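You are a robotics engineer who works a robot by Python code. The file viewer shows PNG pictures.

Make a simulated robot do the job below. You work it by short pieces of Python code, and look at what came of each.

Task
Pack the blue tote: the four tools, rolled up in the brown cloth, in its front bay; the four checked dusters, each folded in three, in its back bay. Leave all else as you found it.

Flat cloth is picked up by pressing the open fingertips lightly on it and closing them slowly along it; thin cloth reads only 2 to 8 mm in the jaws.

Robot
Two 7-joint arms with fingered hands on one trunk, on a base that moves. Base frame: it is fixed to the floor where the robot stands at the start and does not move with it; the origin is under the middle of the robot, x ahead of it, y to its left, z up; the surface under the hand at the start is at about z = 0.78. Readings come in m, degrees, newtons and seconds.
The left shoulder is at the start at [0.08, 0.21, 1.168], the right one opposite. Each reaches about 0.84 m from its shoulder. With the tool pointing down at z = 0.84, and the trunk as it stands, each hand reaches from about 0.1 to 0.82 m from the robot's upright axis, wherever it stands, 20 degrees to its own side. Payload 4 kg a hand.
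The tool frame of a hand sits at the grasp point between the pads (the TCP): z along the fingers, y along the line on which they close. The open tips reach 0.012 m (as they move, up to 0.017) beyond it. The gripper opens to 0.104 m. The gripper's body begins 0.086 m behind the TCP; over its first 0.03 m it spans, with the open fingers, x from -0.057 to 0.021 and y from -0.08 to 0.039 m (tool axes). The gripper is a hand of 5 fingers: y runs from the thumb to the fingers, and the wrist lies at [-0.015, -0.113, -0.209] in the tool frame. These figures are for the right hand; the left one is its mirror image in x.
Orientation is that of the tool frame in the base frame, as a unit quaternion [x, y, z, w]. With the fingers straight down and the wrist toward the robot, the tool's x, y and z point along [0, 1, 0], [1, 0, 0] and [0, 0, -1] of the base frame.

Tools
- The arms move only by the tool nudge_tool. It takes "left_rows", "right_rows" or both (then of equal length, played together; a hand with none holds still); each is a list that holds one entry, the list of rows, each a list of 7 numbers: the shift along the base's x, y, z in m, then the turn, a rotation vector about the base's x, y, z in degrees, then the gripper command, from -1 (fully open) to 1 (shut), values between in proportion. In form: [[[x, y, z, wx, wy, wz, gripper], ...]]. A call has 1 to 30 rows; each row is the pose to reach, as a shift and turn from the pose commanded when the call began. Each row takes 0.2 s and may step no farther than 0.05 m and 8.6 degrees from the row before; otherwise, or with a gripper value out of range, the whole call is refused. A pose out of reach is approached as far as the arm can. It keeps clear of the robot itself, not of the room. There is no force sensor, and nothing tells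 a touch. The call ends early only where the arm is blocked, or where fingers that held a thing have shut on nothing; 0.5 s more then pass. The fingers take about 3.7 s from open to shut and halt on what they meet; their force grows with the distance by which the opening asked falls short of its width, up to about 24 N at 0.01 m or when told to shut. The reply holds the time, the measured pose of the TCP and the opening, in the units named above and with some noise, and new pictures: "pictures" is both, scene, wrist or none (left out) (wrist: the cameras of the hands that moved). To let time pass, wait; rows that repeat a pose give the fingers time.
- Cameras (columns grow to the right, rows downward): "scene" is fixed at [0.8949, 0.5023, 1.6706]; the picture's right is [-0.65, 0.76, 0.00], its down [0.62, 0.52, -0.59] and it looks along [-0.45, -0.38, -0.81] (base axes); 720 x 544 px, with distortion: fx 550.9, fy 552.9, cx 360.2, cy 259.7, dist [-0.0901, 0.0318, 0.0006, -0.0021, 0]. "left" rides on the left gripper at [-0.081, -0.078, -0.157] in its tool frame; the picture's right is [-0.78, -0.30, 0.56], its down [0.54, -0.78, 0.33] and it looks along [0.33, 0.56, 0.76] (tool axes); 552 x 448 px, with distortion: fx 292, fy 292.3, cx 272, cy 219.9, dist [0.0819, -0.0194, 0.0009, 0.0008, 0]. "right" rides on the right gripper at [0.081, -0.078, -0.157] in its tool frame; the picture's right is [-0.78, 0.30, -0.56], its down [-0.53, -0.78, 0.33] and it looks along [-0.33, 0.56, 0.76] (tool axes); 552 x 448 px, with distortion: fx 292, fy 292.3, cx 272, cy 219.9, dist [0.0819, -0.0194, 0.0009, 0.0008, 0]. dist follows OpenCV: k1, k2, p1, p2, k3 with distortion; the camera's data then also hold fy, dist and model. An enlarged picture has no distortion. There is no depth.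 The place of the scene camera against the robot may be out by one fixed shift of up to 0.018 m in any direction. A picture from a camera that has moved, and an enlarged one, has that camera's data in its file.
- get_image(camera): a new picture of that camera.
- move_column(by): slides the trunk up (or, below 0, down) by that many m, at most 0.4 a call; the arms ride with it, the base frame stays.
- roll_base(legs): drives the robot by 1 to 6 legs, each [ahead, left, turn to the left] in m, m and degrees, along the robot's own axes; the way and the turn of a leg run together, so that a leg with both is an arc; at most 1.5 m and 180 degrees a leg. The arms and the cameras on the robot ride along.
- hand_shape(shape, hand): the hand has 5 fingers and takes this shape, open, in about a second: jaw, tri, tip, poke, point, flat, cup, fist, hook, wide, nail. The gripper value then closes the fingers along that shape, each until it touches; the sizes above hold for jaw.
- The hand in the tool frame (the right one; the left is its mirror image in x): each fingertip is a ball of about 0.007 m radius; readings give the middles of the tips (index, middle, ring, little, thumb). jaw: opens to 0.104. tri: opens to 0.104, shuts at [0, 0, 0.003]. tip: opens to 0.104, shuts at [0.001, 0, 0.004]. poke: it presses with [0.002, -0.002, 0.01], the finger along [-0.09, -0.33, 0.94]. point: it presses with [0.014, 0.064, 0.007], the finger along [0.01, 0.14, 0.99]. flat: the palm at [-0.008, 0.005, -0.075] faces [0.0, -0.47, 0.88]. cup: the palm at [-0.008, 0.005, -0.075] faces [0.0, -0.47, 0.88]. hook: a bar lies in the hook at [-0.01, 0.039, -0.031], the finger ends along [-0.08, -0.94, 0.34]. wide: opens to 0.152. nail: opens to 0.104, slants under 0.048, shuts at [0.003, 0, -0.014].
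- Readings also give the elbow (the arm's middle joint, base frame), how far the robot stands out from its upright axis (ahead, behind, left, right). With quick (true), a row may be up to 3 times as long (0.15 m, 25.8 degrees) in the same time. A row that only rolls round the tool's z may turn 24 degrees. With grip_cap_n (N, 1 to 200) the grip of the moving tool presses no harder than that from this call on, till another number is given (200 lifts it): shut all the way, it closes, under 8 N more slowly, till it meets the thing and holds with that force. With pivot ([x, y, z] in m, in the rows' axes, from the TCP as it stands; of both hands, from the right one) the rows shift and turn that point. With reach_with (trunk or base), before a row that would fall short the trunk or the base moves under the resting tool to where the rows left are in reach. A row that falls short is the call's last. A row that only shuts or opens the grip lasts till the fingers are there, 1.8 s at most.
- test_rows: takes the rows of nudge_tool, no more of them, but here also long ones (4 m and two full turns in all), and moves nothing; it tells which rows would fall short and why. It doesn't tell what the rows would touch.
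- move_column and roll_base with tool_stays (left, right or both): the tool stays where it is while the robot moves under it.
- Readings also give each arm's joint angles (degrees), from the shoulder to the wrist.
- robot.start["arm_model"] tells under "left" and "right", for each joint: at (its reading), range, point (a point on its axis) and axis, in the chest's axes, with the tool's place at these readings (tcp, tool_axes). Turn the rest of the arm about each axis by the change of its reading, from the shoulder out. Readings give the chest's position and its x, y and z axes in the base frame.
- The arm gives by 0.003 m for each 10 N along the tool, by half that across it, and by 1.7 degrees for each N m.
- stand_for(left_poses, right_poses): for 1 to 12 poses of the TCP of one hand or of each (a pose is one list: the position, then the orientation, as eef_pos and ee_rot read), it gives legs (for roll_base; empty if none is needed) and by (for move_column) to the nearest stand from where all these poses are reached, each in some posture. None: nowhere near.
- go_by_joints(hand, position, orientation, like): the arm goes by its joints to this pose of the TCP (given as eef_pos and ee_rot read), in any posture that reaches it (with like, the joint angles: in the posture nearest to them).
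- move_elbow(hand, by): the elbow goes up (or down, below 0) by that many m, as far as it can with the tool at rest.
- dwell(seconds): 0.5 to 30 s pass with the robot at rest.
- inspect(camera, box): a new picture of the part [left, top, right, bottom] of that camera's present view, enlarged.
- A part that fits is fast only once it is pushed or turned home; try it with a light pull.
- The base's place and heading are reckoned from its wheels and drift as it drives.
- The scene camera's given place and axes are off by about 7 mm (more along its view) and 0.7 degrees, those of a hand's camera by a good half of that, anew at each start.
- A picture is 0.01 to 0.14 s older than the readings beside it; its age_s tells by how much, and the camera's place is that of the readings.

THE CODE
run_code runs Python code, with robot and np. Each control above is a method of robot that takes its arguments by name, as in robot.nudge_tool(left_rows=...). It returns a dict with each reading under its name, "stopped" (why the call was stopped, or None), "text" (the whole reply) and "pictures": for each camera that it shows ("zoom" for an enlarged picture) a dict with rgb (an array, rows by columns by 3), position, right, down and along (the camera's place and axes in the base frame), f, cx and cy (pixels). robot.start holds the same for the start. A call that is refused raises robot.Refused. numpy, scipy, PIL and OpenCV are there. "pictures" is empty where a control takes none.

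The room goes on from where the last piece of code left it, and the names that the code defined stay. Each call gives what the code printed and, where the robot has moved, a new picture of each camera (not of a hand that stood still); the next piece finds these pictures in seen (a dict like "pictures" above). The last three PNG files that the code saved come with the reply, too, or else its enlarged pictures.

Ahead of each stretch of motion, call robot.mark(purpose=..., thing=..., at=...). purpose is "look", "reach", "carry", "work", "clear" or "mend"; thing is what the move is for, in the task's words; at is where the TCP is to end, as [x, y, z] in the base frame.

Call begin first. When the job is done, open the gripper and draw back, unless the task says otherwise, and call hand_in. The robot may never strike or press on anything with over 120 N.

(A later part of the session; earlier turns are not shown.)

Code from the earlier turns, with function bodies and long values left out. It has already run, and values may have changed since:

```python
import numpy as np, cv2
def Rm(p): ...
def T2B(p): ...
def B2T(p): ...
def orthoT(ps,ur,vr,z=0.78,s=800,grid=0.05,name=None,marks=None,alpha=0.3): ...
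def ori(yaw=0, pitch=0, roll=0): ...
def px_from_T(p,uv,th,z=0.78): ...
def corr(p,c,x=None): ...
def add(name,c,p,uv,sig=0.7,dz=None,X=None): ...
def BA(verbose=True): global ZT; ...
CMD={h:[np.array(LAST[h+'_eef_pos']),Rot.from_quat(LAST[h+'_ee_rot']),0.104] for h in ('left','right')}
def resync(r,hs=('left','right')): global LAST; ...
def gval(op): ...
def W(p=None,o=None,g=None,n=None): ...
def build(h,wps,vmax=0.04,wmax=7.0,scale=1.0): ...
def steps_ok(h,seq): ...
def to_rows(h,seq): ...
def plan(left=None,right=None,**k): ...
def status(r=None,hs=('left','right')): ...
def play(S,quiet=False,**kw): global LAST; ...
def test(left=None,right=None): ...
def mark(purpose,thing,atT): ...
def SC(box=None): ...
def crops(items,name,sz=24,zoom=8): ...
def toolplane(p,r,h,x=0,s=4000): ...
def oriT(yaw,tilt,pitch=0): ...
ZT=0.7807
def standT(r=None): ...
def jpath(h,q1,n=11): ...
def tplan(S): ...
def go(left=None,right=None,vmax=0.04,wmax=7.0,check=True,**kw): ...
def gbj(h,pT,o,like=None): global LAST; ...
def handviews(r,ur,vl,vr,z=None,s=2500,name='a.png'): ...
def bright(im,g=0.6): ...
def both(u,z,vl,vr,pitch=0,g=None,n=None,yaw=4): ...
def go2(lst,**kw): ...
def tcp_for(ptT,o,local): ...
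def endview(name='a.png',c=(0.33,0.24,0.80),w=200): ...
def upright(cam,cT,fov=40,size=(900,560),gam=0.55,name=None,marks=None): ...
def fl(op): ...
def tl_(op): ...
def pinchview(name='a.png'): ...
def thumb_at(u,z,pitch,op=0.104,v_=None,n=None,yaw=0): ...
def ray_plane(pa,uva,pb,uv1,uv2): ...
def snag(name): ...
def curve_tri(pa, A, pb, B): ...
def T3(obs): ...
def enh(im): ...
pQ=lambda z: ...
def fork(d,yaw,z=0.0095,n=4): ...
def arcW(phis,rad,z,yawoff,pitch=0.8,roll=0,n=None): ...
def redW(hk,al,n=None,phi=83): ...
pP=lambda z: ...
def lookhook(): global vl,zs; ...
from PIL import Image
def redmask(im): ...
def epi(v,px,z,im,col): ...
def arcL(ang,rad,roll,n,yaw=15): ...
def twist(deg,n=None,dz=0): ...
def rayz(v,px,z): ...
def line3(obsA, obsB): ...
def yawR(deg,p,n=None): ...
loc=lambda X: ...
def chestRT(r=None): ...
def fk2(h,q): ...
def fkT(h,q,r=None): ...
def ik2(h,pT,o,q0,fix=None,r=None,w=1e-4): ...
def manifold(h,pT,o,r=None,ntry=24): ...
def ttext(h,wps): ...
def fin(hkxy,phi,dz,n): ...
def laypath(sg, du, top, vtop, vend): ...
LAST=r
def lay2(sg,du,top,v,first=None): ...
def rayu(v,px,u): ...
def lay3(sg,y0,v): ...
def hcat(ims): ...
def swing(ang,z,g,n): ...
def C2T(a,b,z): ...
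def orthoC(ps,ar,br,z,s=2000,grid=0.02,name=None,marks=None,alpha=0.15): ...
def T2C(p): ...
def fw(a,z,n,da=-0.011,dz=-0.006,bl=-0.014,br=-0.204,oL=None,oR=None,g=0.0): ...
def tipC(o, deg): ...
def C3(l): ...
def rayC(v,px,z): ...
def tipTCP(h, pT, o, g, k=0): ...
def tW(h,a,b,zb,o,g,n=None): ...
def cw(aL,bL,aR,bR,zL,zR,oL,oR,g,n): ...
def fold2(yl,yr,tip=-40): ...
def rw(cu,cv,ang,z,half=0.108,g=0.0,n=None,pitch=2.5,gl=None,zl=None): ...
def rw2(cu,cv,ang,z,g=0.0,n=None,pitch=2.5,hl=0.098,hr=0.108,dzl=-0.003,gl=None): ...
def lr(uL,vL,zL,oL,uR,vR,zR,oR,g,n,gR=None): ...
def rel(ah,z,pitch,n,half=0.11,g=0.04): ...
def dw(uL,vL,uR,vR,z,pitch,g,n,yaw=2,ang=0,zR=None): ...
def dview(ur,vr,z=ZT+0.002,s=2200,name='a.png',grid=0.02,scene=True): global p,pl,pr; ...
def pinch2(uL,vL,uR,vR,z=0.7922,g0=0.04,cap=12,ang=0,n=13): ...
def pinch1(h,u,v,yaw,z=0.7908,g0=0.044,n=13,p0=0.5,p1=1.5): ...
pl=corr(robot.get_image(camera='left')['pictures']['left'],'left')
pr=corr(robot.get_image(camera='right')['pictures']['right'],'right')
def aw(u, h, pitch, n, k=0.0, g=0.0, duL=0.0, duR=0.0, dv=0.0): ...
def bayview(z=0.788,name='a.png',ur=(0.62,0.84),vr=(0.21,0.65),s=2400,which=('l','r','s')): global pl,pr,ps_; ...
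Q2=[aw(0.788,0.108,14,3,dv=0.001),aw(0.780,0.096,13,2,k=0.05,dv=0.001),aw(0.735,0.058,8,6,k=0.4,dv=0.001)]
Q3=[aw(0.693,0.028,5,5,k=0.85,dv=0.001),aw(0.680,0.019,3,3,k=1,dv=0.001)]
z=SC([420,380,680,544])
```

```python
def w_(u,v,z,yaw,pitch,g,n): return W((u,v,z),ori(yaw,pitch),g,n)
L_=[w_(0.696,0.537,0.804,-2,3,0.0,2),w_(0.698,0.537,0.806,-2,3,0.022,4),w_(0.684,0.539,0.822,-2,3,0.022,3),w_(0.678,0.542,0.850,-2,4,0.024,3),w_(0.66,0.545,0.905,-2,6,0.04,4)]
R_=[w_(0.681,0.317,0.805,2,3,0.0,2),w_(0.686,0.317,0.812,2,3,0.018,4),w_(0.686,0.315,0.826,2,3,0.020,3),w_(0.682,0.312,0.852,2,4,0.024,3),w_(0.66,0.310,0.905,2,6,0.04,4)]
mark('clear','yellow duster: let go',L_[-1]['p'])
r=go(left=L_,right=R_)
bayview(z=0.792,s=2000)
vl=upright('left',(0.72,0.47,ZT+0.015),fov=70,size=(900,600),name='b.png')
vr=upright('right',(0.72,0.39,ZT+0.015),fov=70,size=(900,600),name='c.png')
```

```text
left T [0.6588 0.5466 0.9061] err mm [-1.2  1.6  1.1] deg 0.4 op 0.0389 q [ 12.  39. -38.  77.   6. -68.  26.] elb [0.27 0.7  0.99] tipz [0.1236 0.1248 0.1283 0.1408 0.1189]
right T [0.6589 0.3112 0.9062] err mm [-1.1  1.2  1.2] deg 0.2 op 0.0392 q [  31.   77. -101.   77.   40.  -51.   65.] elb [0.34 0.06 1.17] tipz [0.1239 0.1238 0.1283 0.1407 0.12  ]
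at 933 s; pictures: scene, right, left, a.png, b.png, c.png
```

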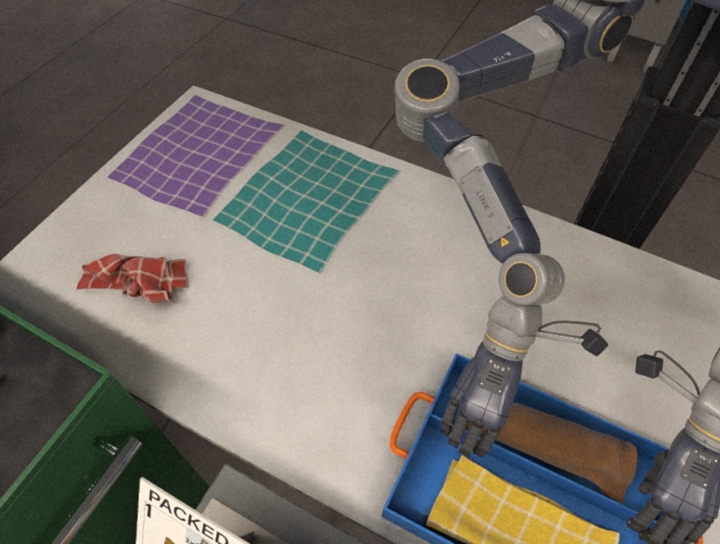

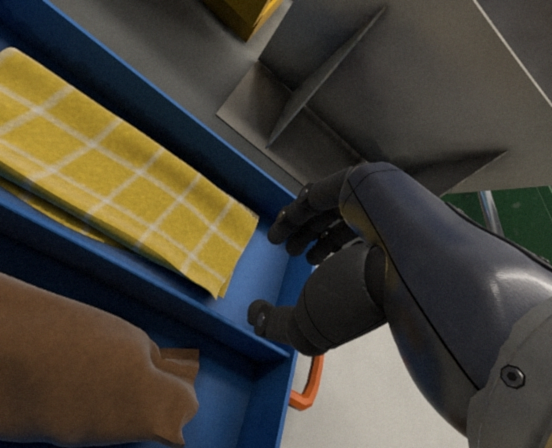

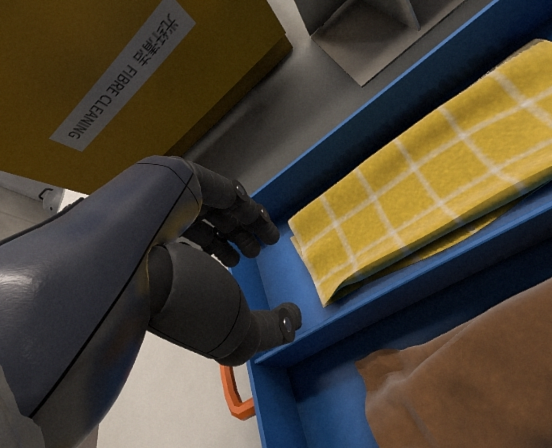

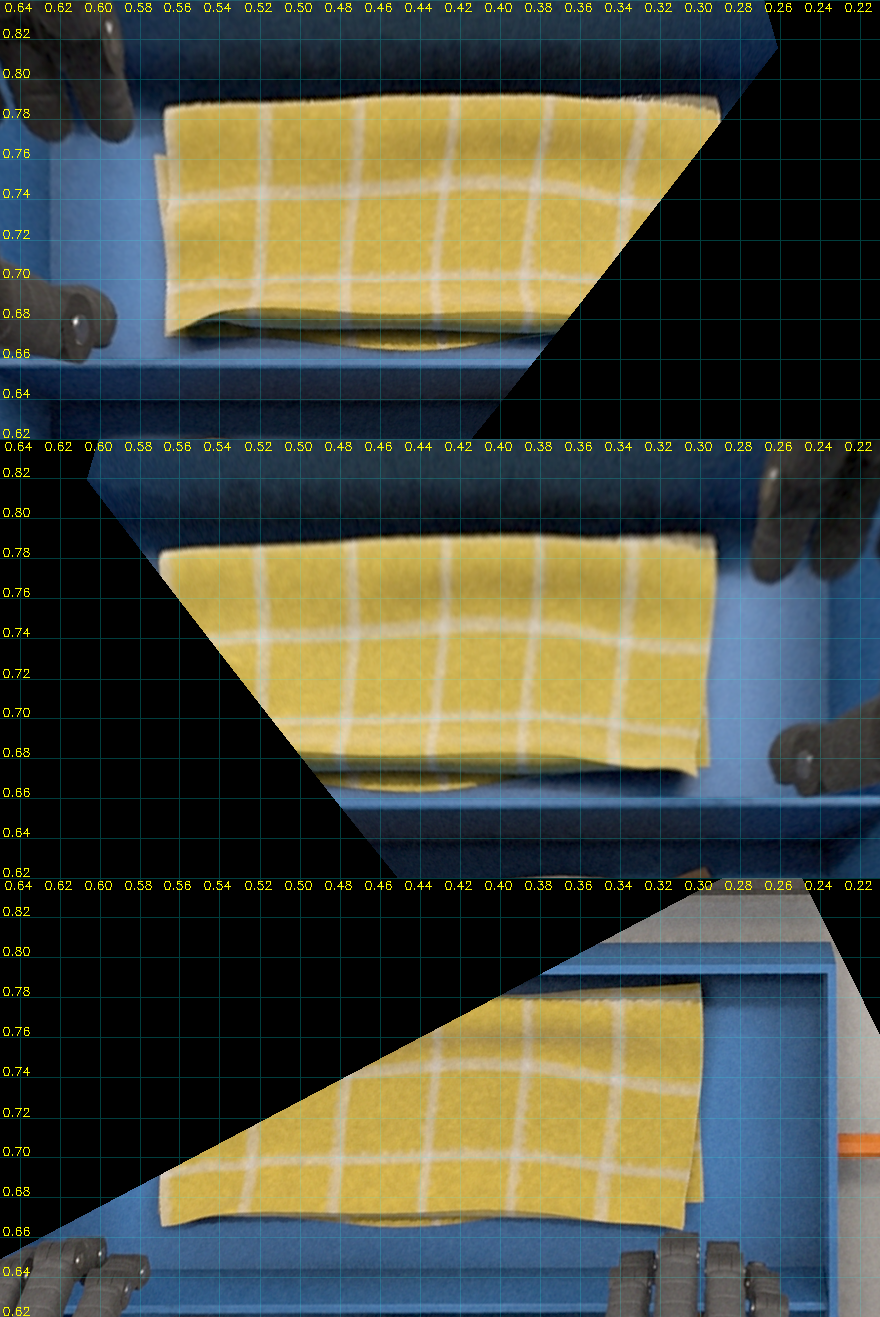

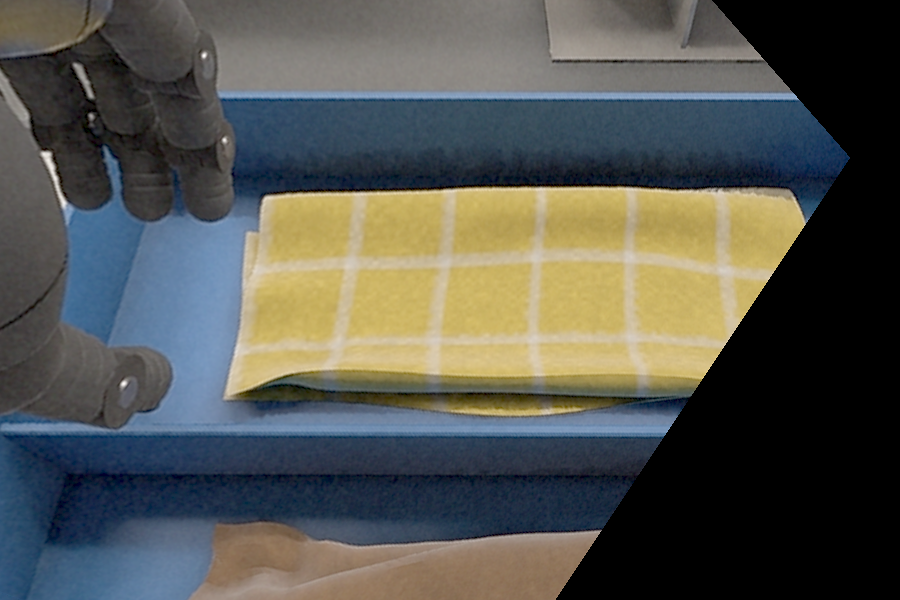

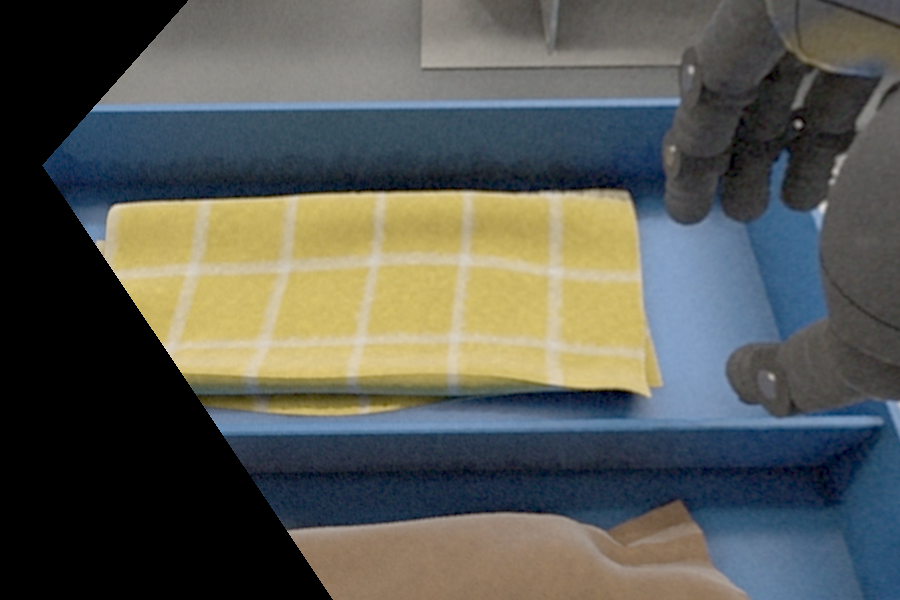

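```python
for a_,b_ in (((537,258),(373,259)),((630,259),(466,259)),((533,340),(362,339)),((634,339),(457,340)),((443,261),(285,265)),((541,195),(380,198))):
    print(T3([(vl,a_),(vr,b_)]))
# divider top
print(rayz(vl,(450,432),0.827),rayz(vl,(450,432),0.835), 'foot',rayz(vl,(450,475),0.785))
print(rayz(ps_,(300,200),0.83))
```

```text
(array([0.7438, 0.4281, 0.0155]), array([0.0001, 0.0001]))
(array([0.7465, 0.3817, 0.011 ]), array([0.0002, 0.0002]))
(array([0.7031, 0.4318, 0.0075]), array([0.0001, 0.0001]))
(array([0.7005, 0.3869, 0.0122]), array([0.0006, 0.0006]))
(array([0.746 , 0.4735, 0.0086]), array([0.0005, 0.0005]))
(array([0.7744, 0.4252, 0.0259]), array([0.0001, 0.0001]))
[0.6447 0.4699 0.827 ] [0.6418 0.4699 0.835 ] foot [0.6415 0.4698 0.785 ]
[0.5482 0.3561 0.83  ]
at 933 s; pictures: none, as the robot has not moved
```

```python
def drive(uT,vT,via=None,heading=13.0):
    (bu,bv),_=standT(); hd=LAST['robot x, y, heading'][2]
    pts=([via] if via else [])+[(uT,vT)]; legs=[]; cu,cv=bu,bv; a=np.radians(hd-13.0)
    for i,(u_,v_) in enumerate(pts):
        du,dv=u_-cu,v_-cv; legs.append([float(du*np.cos(a)+dv*np.sin(a)),float(-du*np.sin(a)+dv*np.cos(a)),0.0]); cu,cv=u_,v_
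    if abs(heading-hd)>1.0: legs[-1][2]=float(heading-hd)
    r=robot.roll_base(legs=legs); resync(r)
    for h in CMD: CMD[h]=list(CMD[h])
    status(r,('left','right')); print(r['stopped'],np.round(standT(r)[0],4),r['robot x, y, heading']); return r
mark('reach','teal duster',(0.235,-0.09,ZT+0.075))
r=drive(-0.16,-0.2)
P=[dw(0.235,-0.090,0.232,-0.312,ZT+0.07,1.5,0.062,10)]
r=go2(P)
dview((0.08,0.48),(-0.38,-0.04),s=1500)
```

```text
left T [ 0.4772 -0.0959  0.9057] err mm [0. 0. 0.] deg 0.0 op 0.0389 q [ 12.  39. -38.  77.   6. -68.  26.] elb [0.09 0.06 0.99] tipz [0.1232 0.1244 0.1279 0.1404 0.1197]
right T [ 0.4764 -0.3313  0.9059] err mm [0. 0. 0.] deg 0.0 op 0.0396 q [  31.   77. -101.   78.   39.  -51.   65.] elb [ 0.16 -0.58  1.17] tipz [0.1237 0.1237 0.1281 0.1405 0.1195]
None [-0.1541 -0.2002] [-0.1072, -0.2306, 12.6]
left T [ 0.235  -0.0896  0.8514] err mm [-0.   0.4  0.7] deg 0.4 op 0.0614 q [ 23. -14. -39. 118. -16. -70.  11.] elb [-0.16 -0.01  0.95] tipz [0.0675 0.0676 0.0724 0.0839 0.0667]
right T [ 0.232  -0.3119  0.8507] err mm [-0.   0.1  0. ] deg 0.3 op 0.0611 q [  48.   63. -123.  118.   10.  -74.   90.] elb [ 0.09 -0.63  1.11] tipz [0.0673 0.0664 0.0705 0.0833 0.0664]
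at 940 s; pictures: scene, right, left, a.png
```

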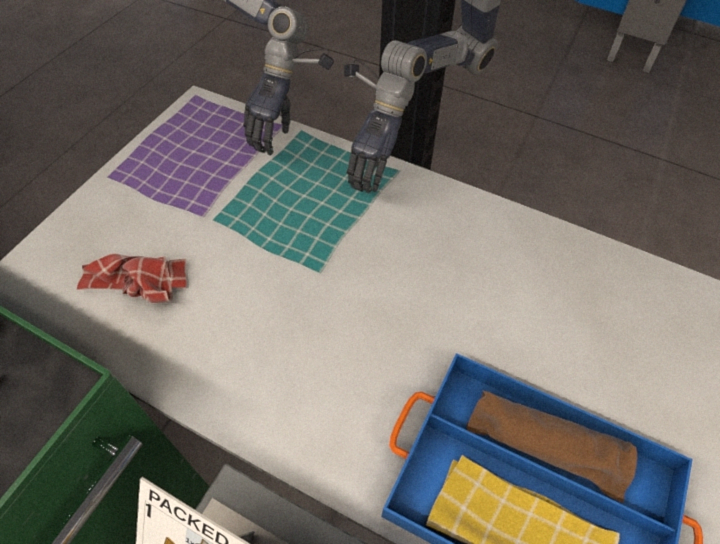

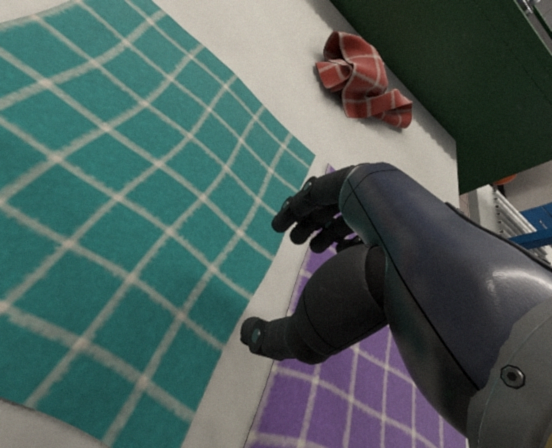

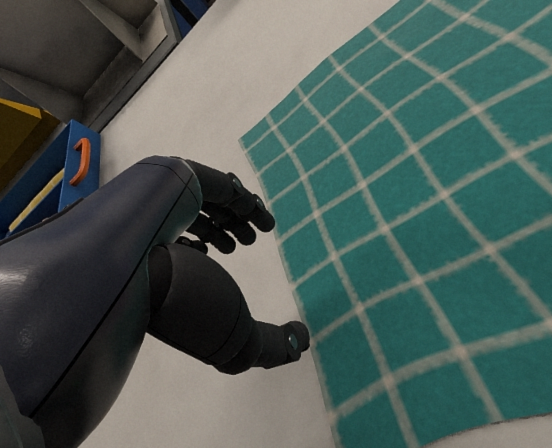

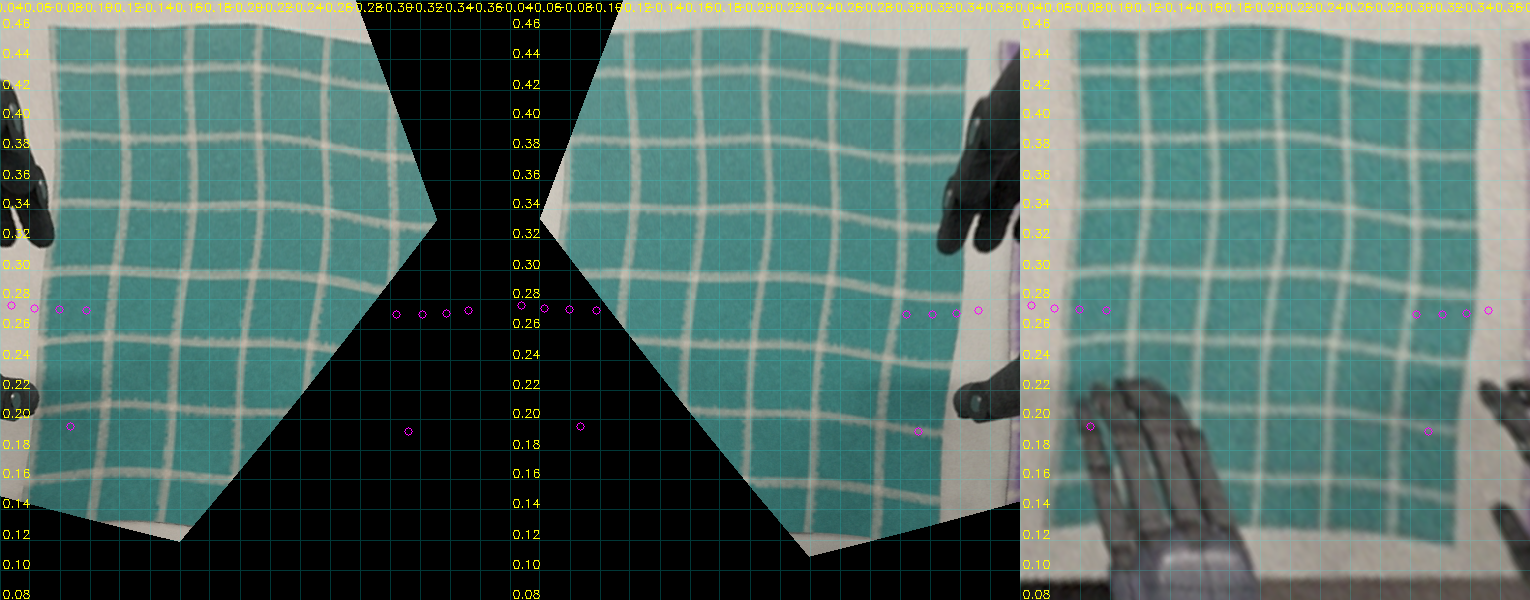

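```python
def pinch2(uL,vL,uR,vR,z=0.7911,g0=0.062,cap=12,ang=0,n=16,p0=0.5,p1=1.0):
    return go2([dw(uL,vL,uR,vR,z+0.010,p0,g0,4,ang=ang),dw(uL,vL,uR,vR,z,p0,g0,3,ang=ang),dw(uL,vL,uR,vR,z,p1,0.0,n,ang=ang),dw(uL,vL,uR,vR,z,p1,0.0,2,ang=ang)],grip_cap_n=cap)
mark('reach','teal duster: pinch the fold line',(0.240,-0.092,0.7911))
r=pinch2(0.240,-0.092,0.229,-0.310,ang=-3)
pinchview('b.png')
dview((0.10,0.48),(-0.38,-0.04),s=1500)
```

```text
left T [ 0.24   -0.0919  0.7926] err mm [-0.   0.1  1.5] deg 0.2 op 0.0067 q [ 23. -16. -35. 108. -13. -58.   6.] elb [-0.17 -0.02  0.95] tipz [0.0082 0.0088 0.0108 0.0241 0.0111]
right T [ 0.2281 -0.3095  0.7919] err mm [-0.9  0.5  0.8] deg 0.4 op 0.0129 q [  48.   56. -129.  109.    3.  -71.   95.] elb [ 0.08 -0.61  1.08] tipz [0.0086 0.0076 0.0107 0.0238 0.0117]
at 947 s; pictures: scene, right, left, b.png, a.png
```

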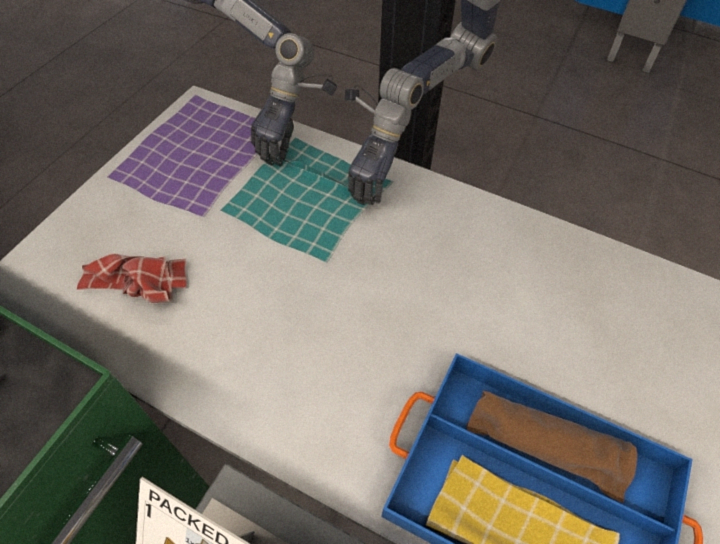

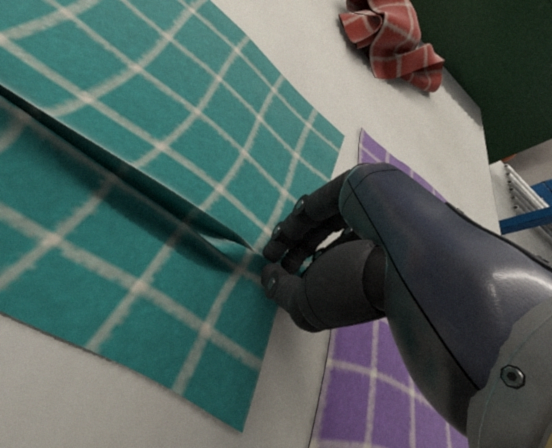

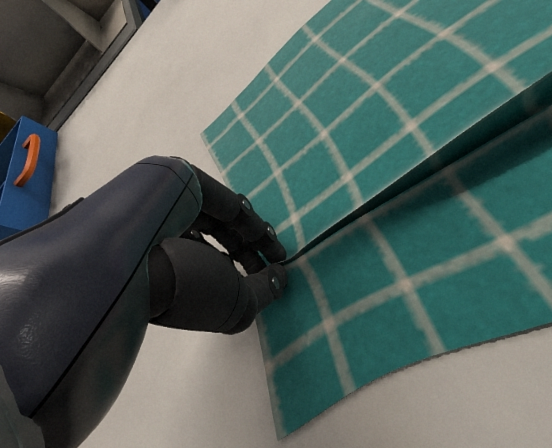

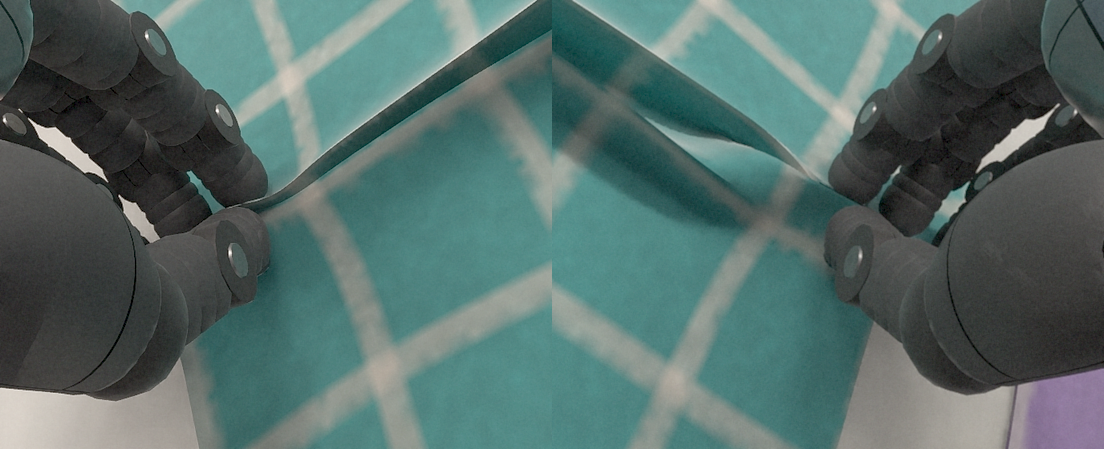

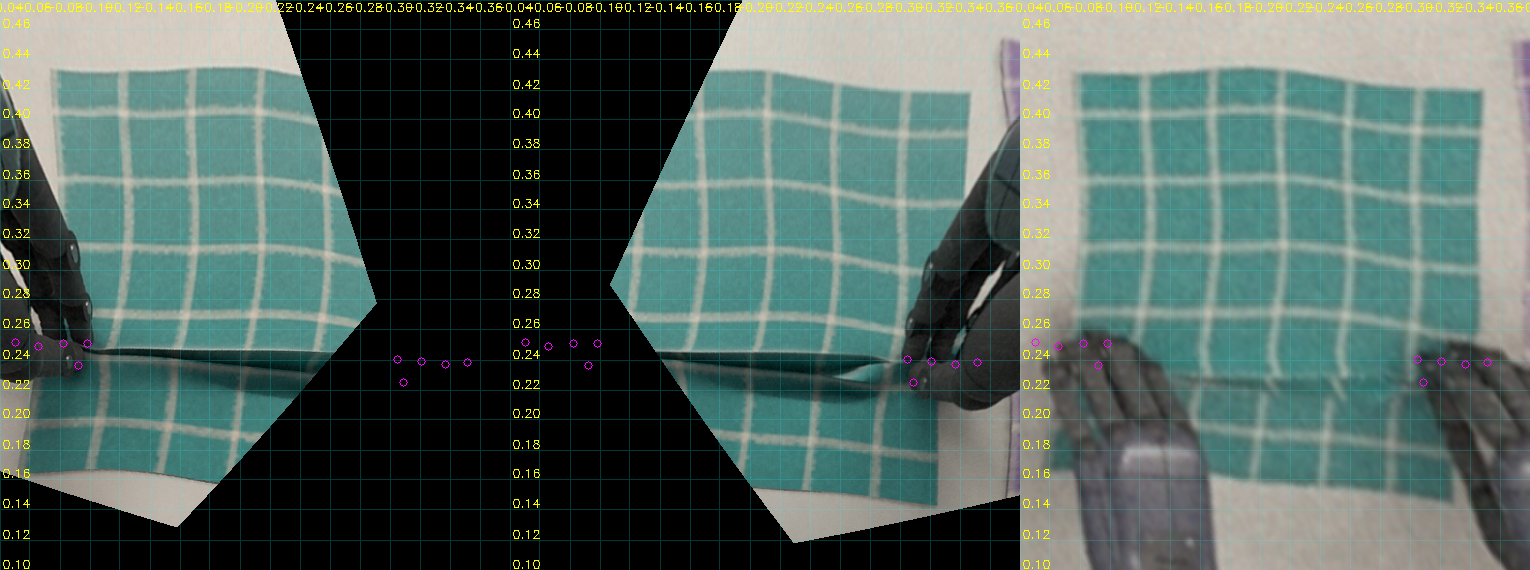

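```python
mark('carry','teal duster',(0.275,-0.092,ZT+0.08))
P=[dw(0.242,-0.092,0.232,-0.310,ZT+0.03,2,0.0,3,ang=-3),dw(0.272,-0.091,0.266,-0.311,ZT+0.08,3,0.0,5,ang=-1.5)]
r=go2(P)
pinchview('b.png')
vl=upright('left',(0.27,-0.17,ZT+0.05),fov=75,size=(900,600),name='a.png')
vr=upright('right',(0.27,-0.23,ZT+0.05),fov=75,size=(900,600),name='c.png')
```

```text
left T [ 0.2716 -0.0904  0.8606] err mm [-0.4  0.6 -0.1] deg 0.0 op 0.0056 q [ 22.  -4. -39. 114. -12. -72.  12.] elb [-0.12  0.01  0.94] tipz [0.0758 0.0773 0.0793 0.0916 0.079 ]
right T [ 0.267  -0.3108  0.8604] err mm [ 1.   0.2 -0.3] deg 0.2 op 0.0052 q [  46.   63. -118.  114.   13.  -74.   87.] elb [ 0.09 -0.62  1.11] tipz [0.076  0.0774 0.0799 0.0923 0.0799]
at 950 s; pictures: scene, right, left, b.png, a.png, c.png
```

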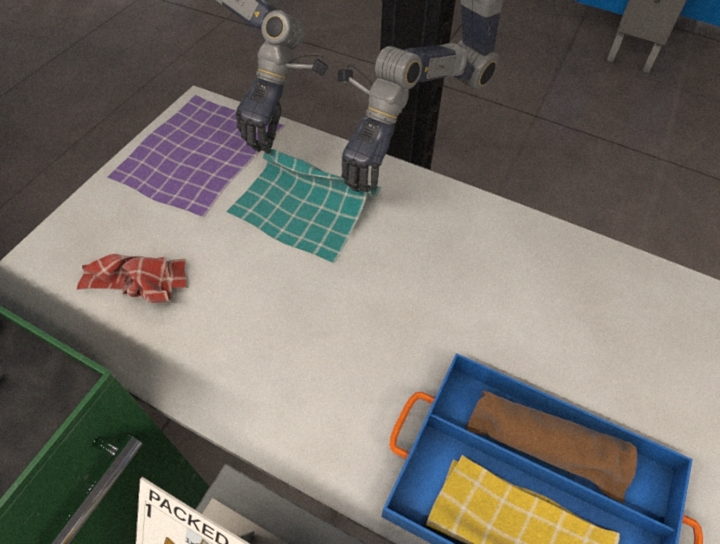

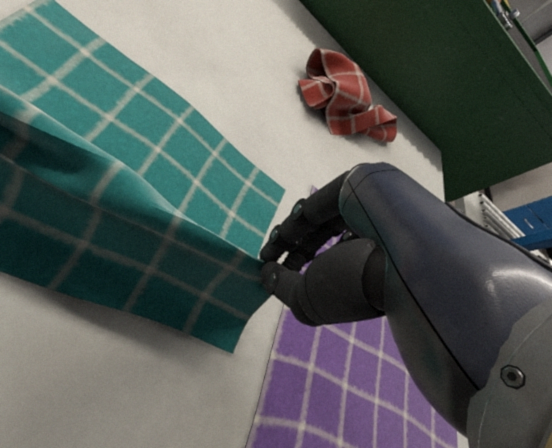

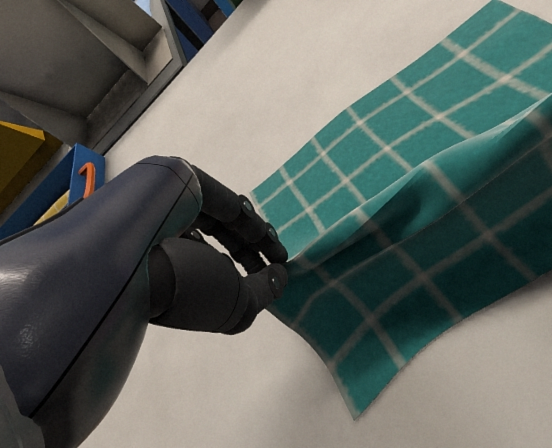

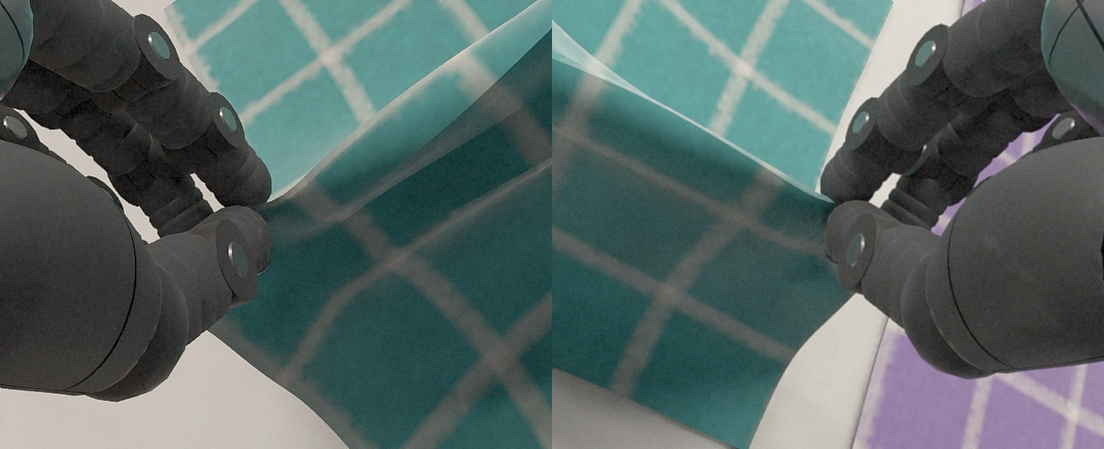

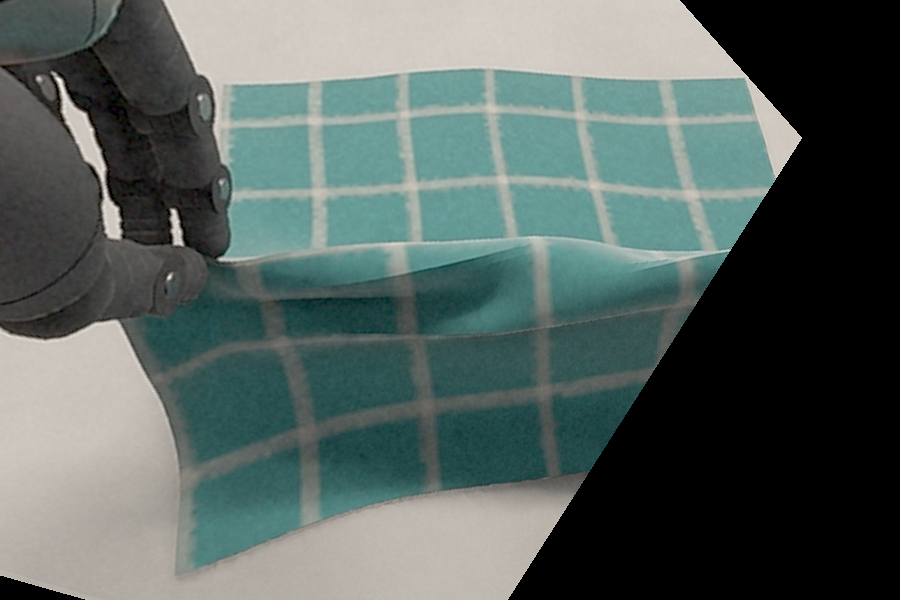

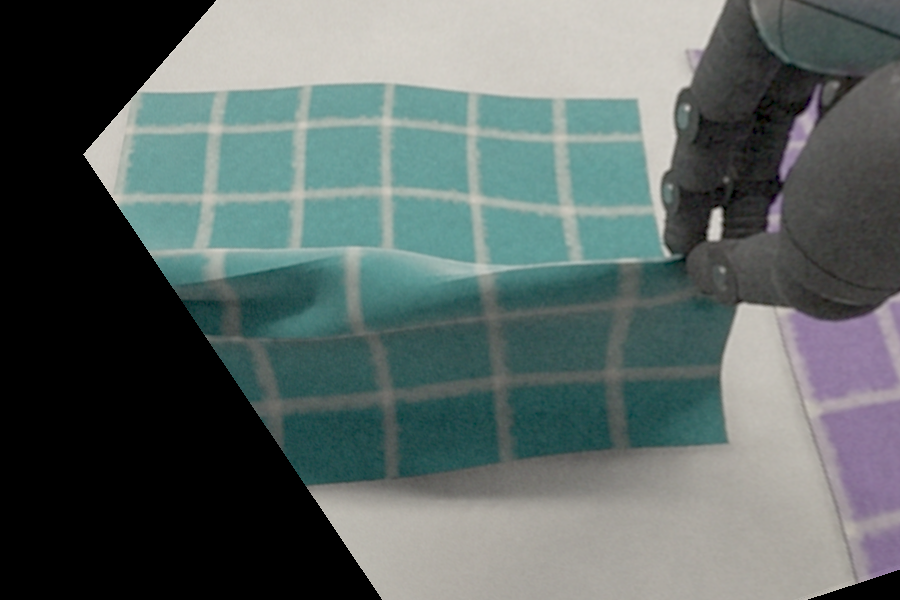

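```python
mark('mend','teal duster: pinch the left side on the fold line',(0.255,-0.091,ZT+0.02))
a1,b1=dw(0.262,-0.090,0.252,-0.311,ZT+0.045,2,0.0,5,ang=-1.5,zR=ZT+0.062)
a2,b2=dw(0.252,-0.090,0.240,-0.311,ZT+0.017,2,0.0,5,ang=-2,zR=ZT+0.046)
a3,b3=dw(0.250,-0.090,0.240,-0.311,ZT+0.022,2,0.03,4,ang=-2,zR=ZT+0.046); b3['g']=0.0
a4,b4=dw(0.235,-0.090,0.240,-0.311,ZT+0.055,1,0.045,3,ang=-2,zR=ZT+0.046); b4['g']=0.0; b4['o']=b3['o']
r=go2([(a1,b1),(a2,b2),(a3,b3),(a4,b4)])
dview((0.10,0.48),(-0.38,-0.04),s=1500)
vl=upright('left',(0.23,-0.13,ZT+0.01),fov=65,size=(1000,700),name='b.png')
```

```text
left T [ 0.2345 -0.0895  0.8364] err mm [-0.5  0.5  0.7] deg 0.1 op 0.0422 q [ 24. -14. -38. 116. -14. -67.   7.] elb [-0.16 -0.02  0.95] tipz [0.0527 0.0522 0.0551 0.069  0.052 ]
right T [ 0.2404 -0.311   0.8265] err mm [ 0.4  0.  -0.2] deg 0.3 op 0.0052 q [  48.   60. -124.  113.    7.  -73.   92.] elb [ 0.08 -0.62  1.09] tipz [0.0419 0.0433 0.0458 0.0582 0.0465]
at 954 s; pictures: scene, right, left, a.png, b.png
```

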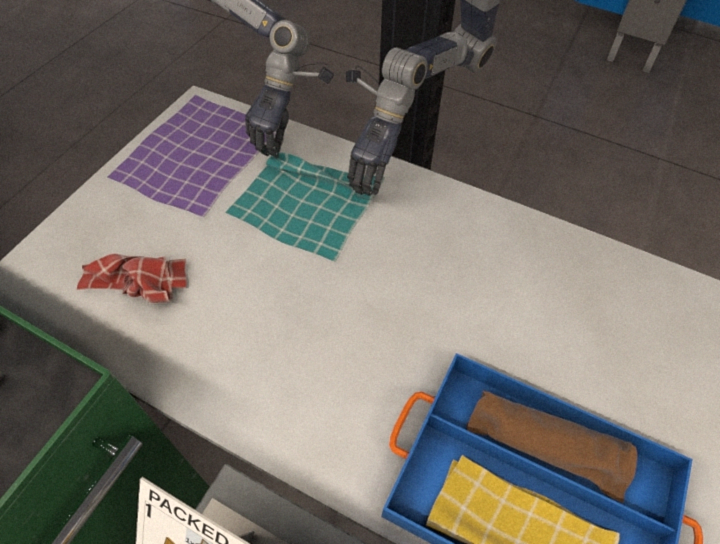

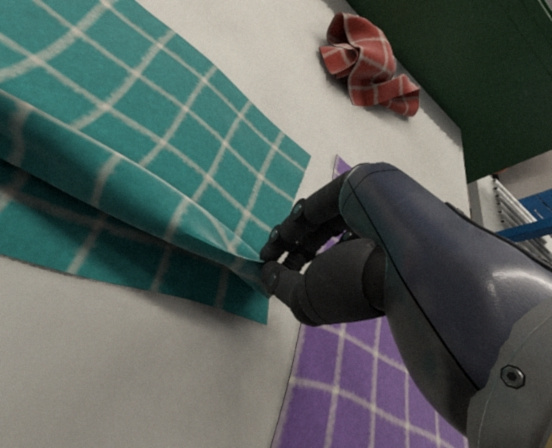

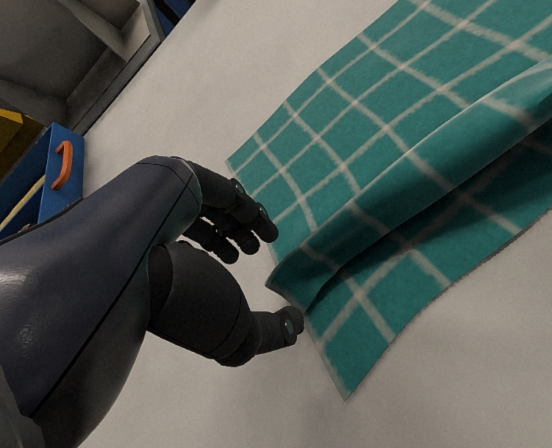

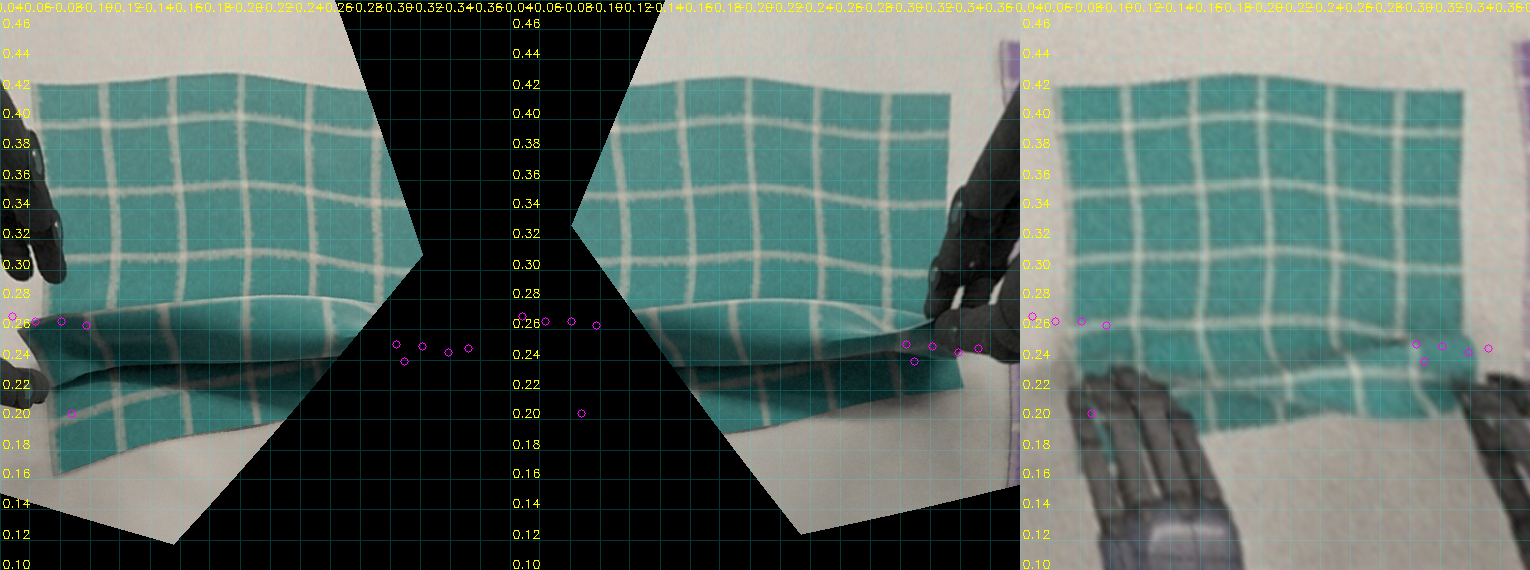

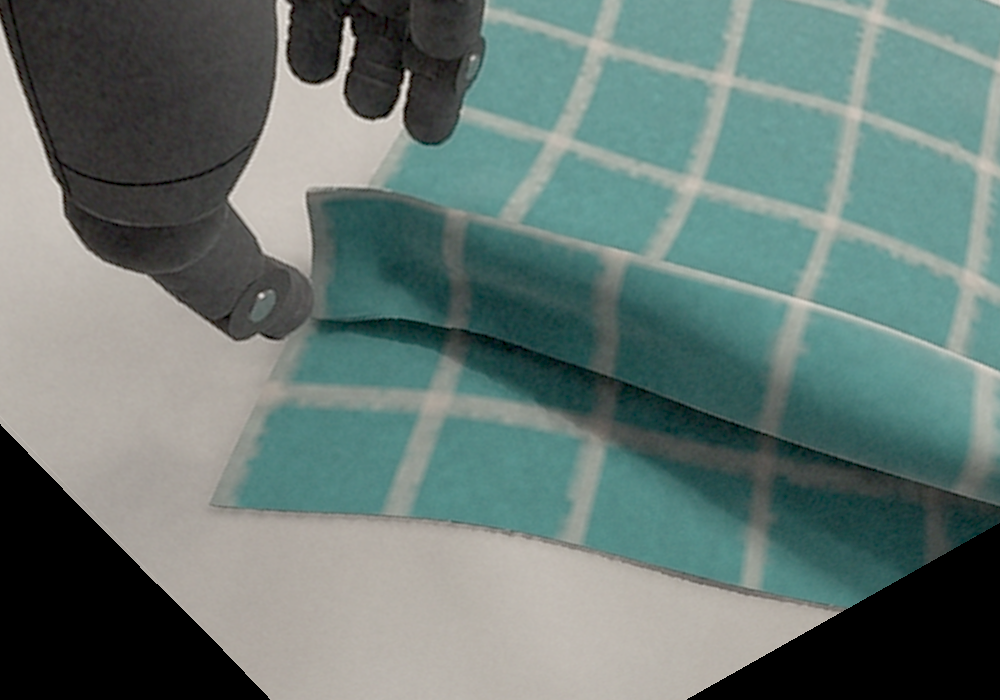

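```python
def rayv(v,px,vv):
    o_=B2T(np.array(v['position'])); a=B2T(np.array(v['along'])+(px[0]-v['cx'])/v['f']*np.array(v['right'])+(px[1]-v['cy'])/v['f']*np.array(v['down']))
    return o_+(vv-o_[1])/a[1]*a-[0,0,ZT]
for nm,px in (('near corner',(210,505)),('edge l1',(265,393)),('far edge',(385,188)),('far edge2',(410,130)),('stripe near',(398,510)),('stripe l1',(432,403)),('stripe far',(510,218)),('stripe far2',(560,143))):
    print(nm,np.round(rayz(vl,px,ZT+0.002),4))
for nm,px,vv in (('crease',(308,190),-0.071),('knee',(313,318),-0.072),('crease s',(455,212),-0.116),('knee s',(458,328),-0.117),('crease s2',(615,255),-0.16),):
    print(nm,np.round(rayv(vl,px,vv),4))
zr_=upright('right',(0.24,-0.2,ZT+0.02),fov=65,size=(1000,700),name='a.png')
```

```text
near corner [ 0.1628 -0.0757  0.7827]
edge l1 [ 0.1959 -0.0733  0.7827]
far edge [ 0.2706 -0.0738  0.7827]
far edge2 [ 0.2942 -0.0713  0.7827]
stripe near [ 0.1807 -0.1217  0.7827]
stripe l1 [ 0.2112 -0.1175  0.7827]
stripe far [ 0.2755 -0.1143  0.7827]
stripe far2 [ 0.3082 -0.1182  0.7827]
crease [ 0.2416 -0.071   0.037 ]
knee [ 0.2237 -0.072  -0.004 ]
crease s [ 0.2374 -0.116   0.0587]
knee s [ 0.2311 -0.117   0.0114]
crease s2 [ 0.1803 -0.16    0.157 ]
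at 954 s; pictures: a.png
```

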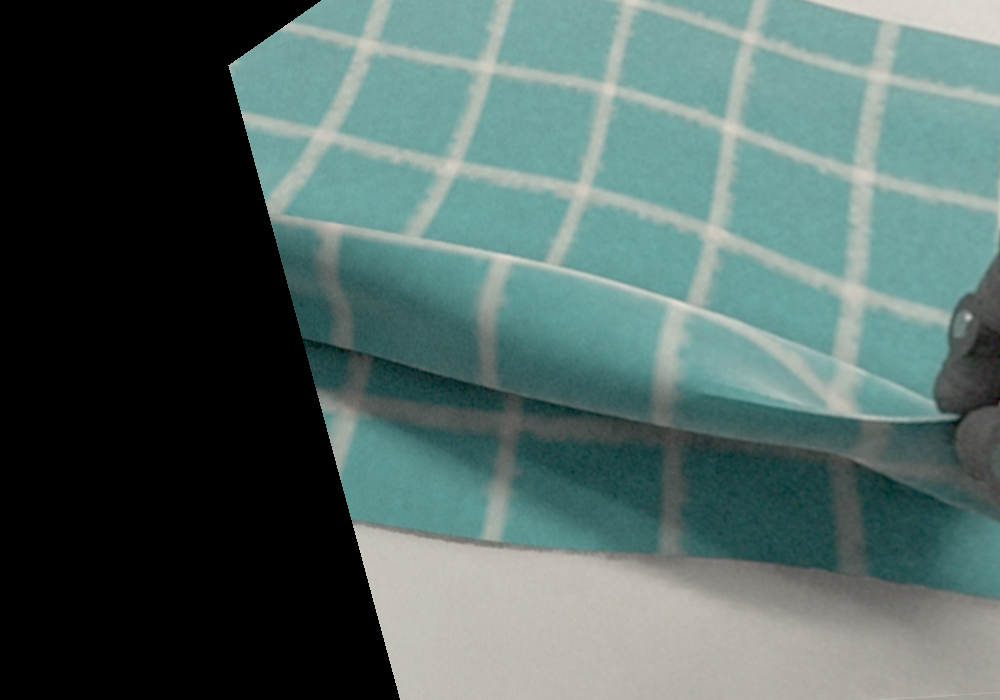

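```python
oT=ori(-2,4)
def thumbW(h,u,v,zc,o,g,n):
    off=np.array([0,-0.008-g/2,0.002]); return W(B2T(T2B(np.array([u,v,ZT+zc]))-o.apply(off)),o,g,n)
L_=[thumbW('left',0.198,-0.098,0.04,oT,0.1,6),thumbW('left',0.198,-0.098,0.012,oT,0.1,3),thumbW('left',0.198,-0.098,0.0072,oT,0.1,2),thumbW('left',0.146,-0.094,0.0072,oT,0.1,7),thumbW('left',0.146,-0.094,0.03,oT,0.1,2)]
R_=[W((0.240,-0.311,ZT+0.046),ori(0,2),0.0,11),W((0.215,-0.311,ZT+0.036),ori(0,2),0.0,7),W((0.215,-0.311,ZT+0.036),ori(0,2),0.0,2)]
mark('mend','teal duster: smooth the ruck out',L_[3]['p'])
r=go(left=L_,right=R_)
dview((0.08,0.46),(-0.38,-0.04),s=1500)
vl=upright('left',(0.21,-0.13,ZT+0.01),fov=65,size=(1000,700),name='b.png')
```

```text
left T [ 0.204  -0.0949  0.8165] err mm [ 0.3  1.1 -0.2] deg 0.3 op 0.0973 q [ 21. -26. -34. 117. -20. -54.   9.] elb [-0.22 -0.03  0.97] tipz [0.0356 0.0359 0.0403 0.0566 0.0298]
right T [ 0.2155 -0.311   0.8168] err mm [ 0.5 -0.   0.1] deg 0.3 op 0.0052 q [  49.   58. -130.  115.    2.  -74.   95.] elb [ 0.08 -0.62  1.09] tipz [0.0322 0.0344 0.0361 0.0485 0.0368]
at 959 s; pictures: scene, right, left, a.png, b.png
```

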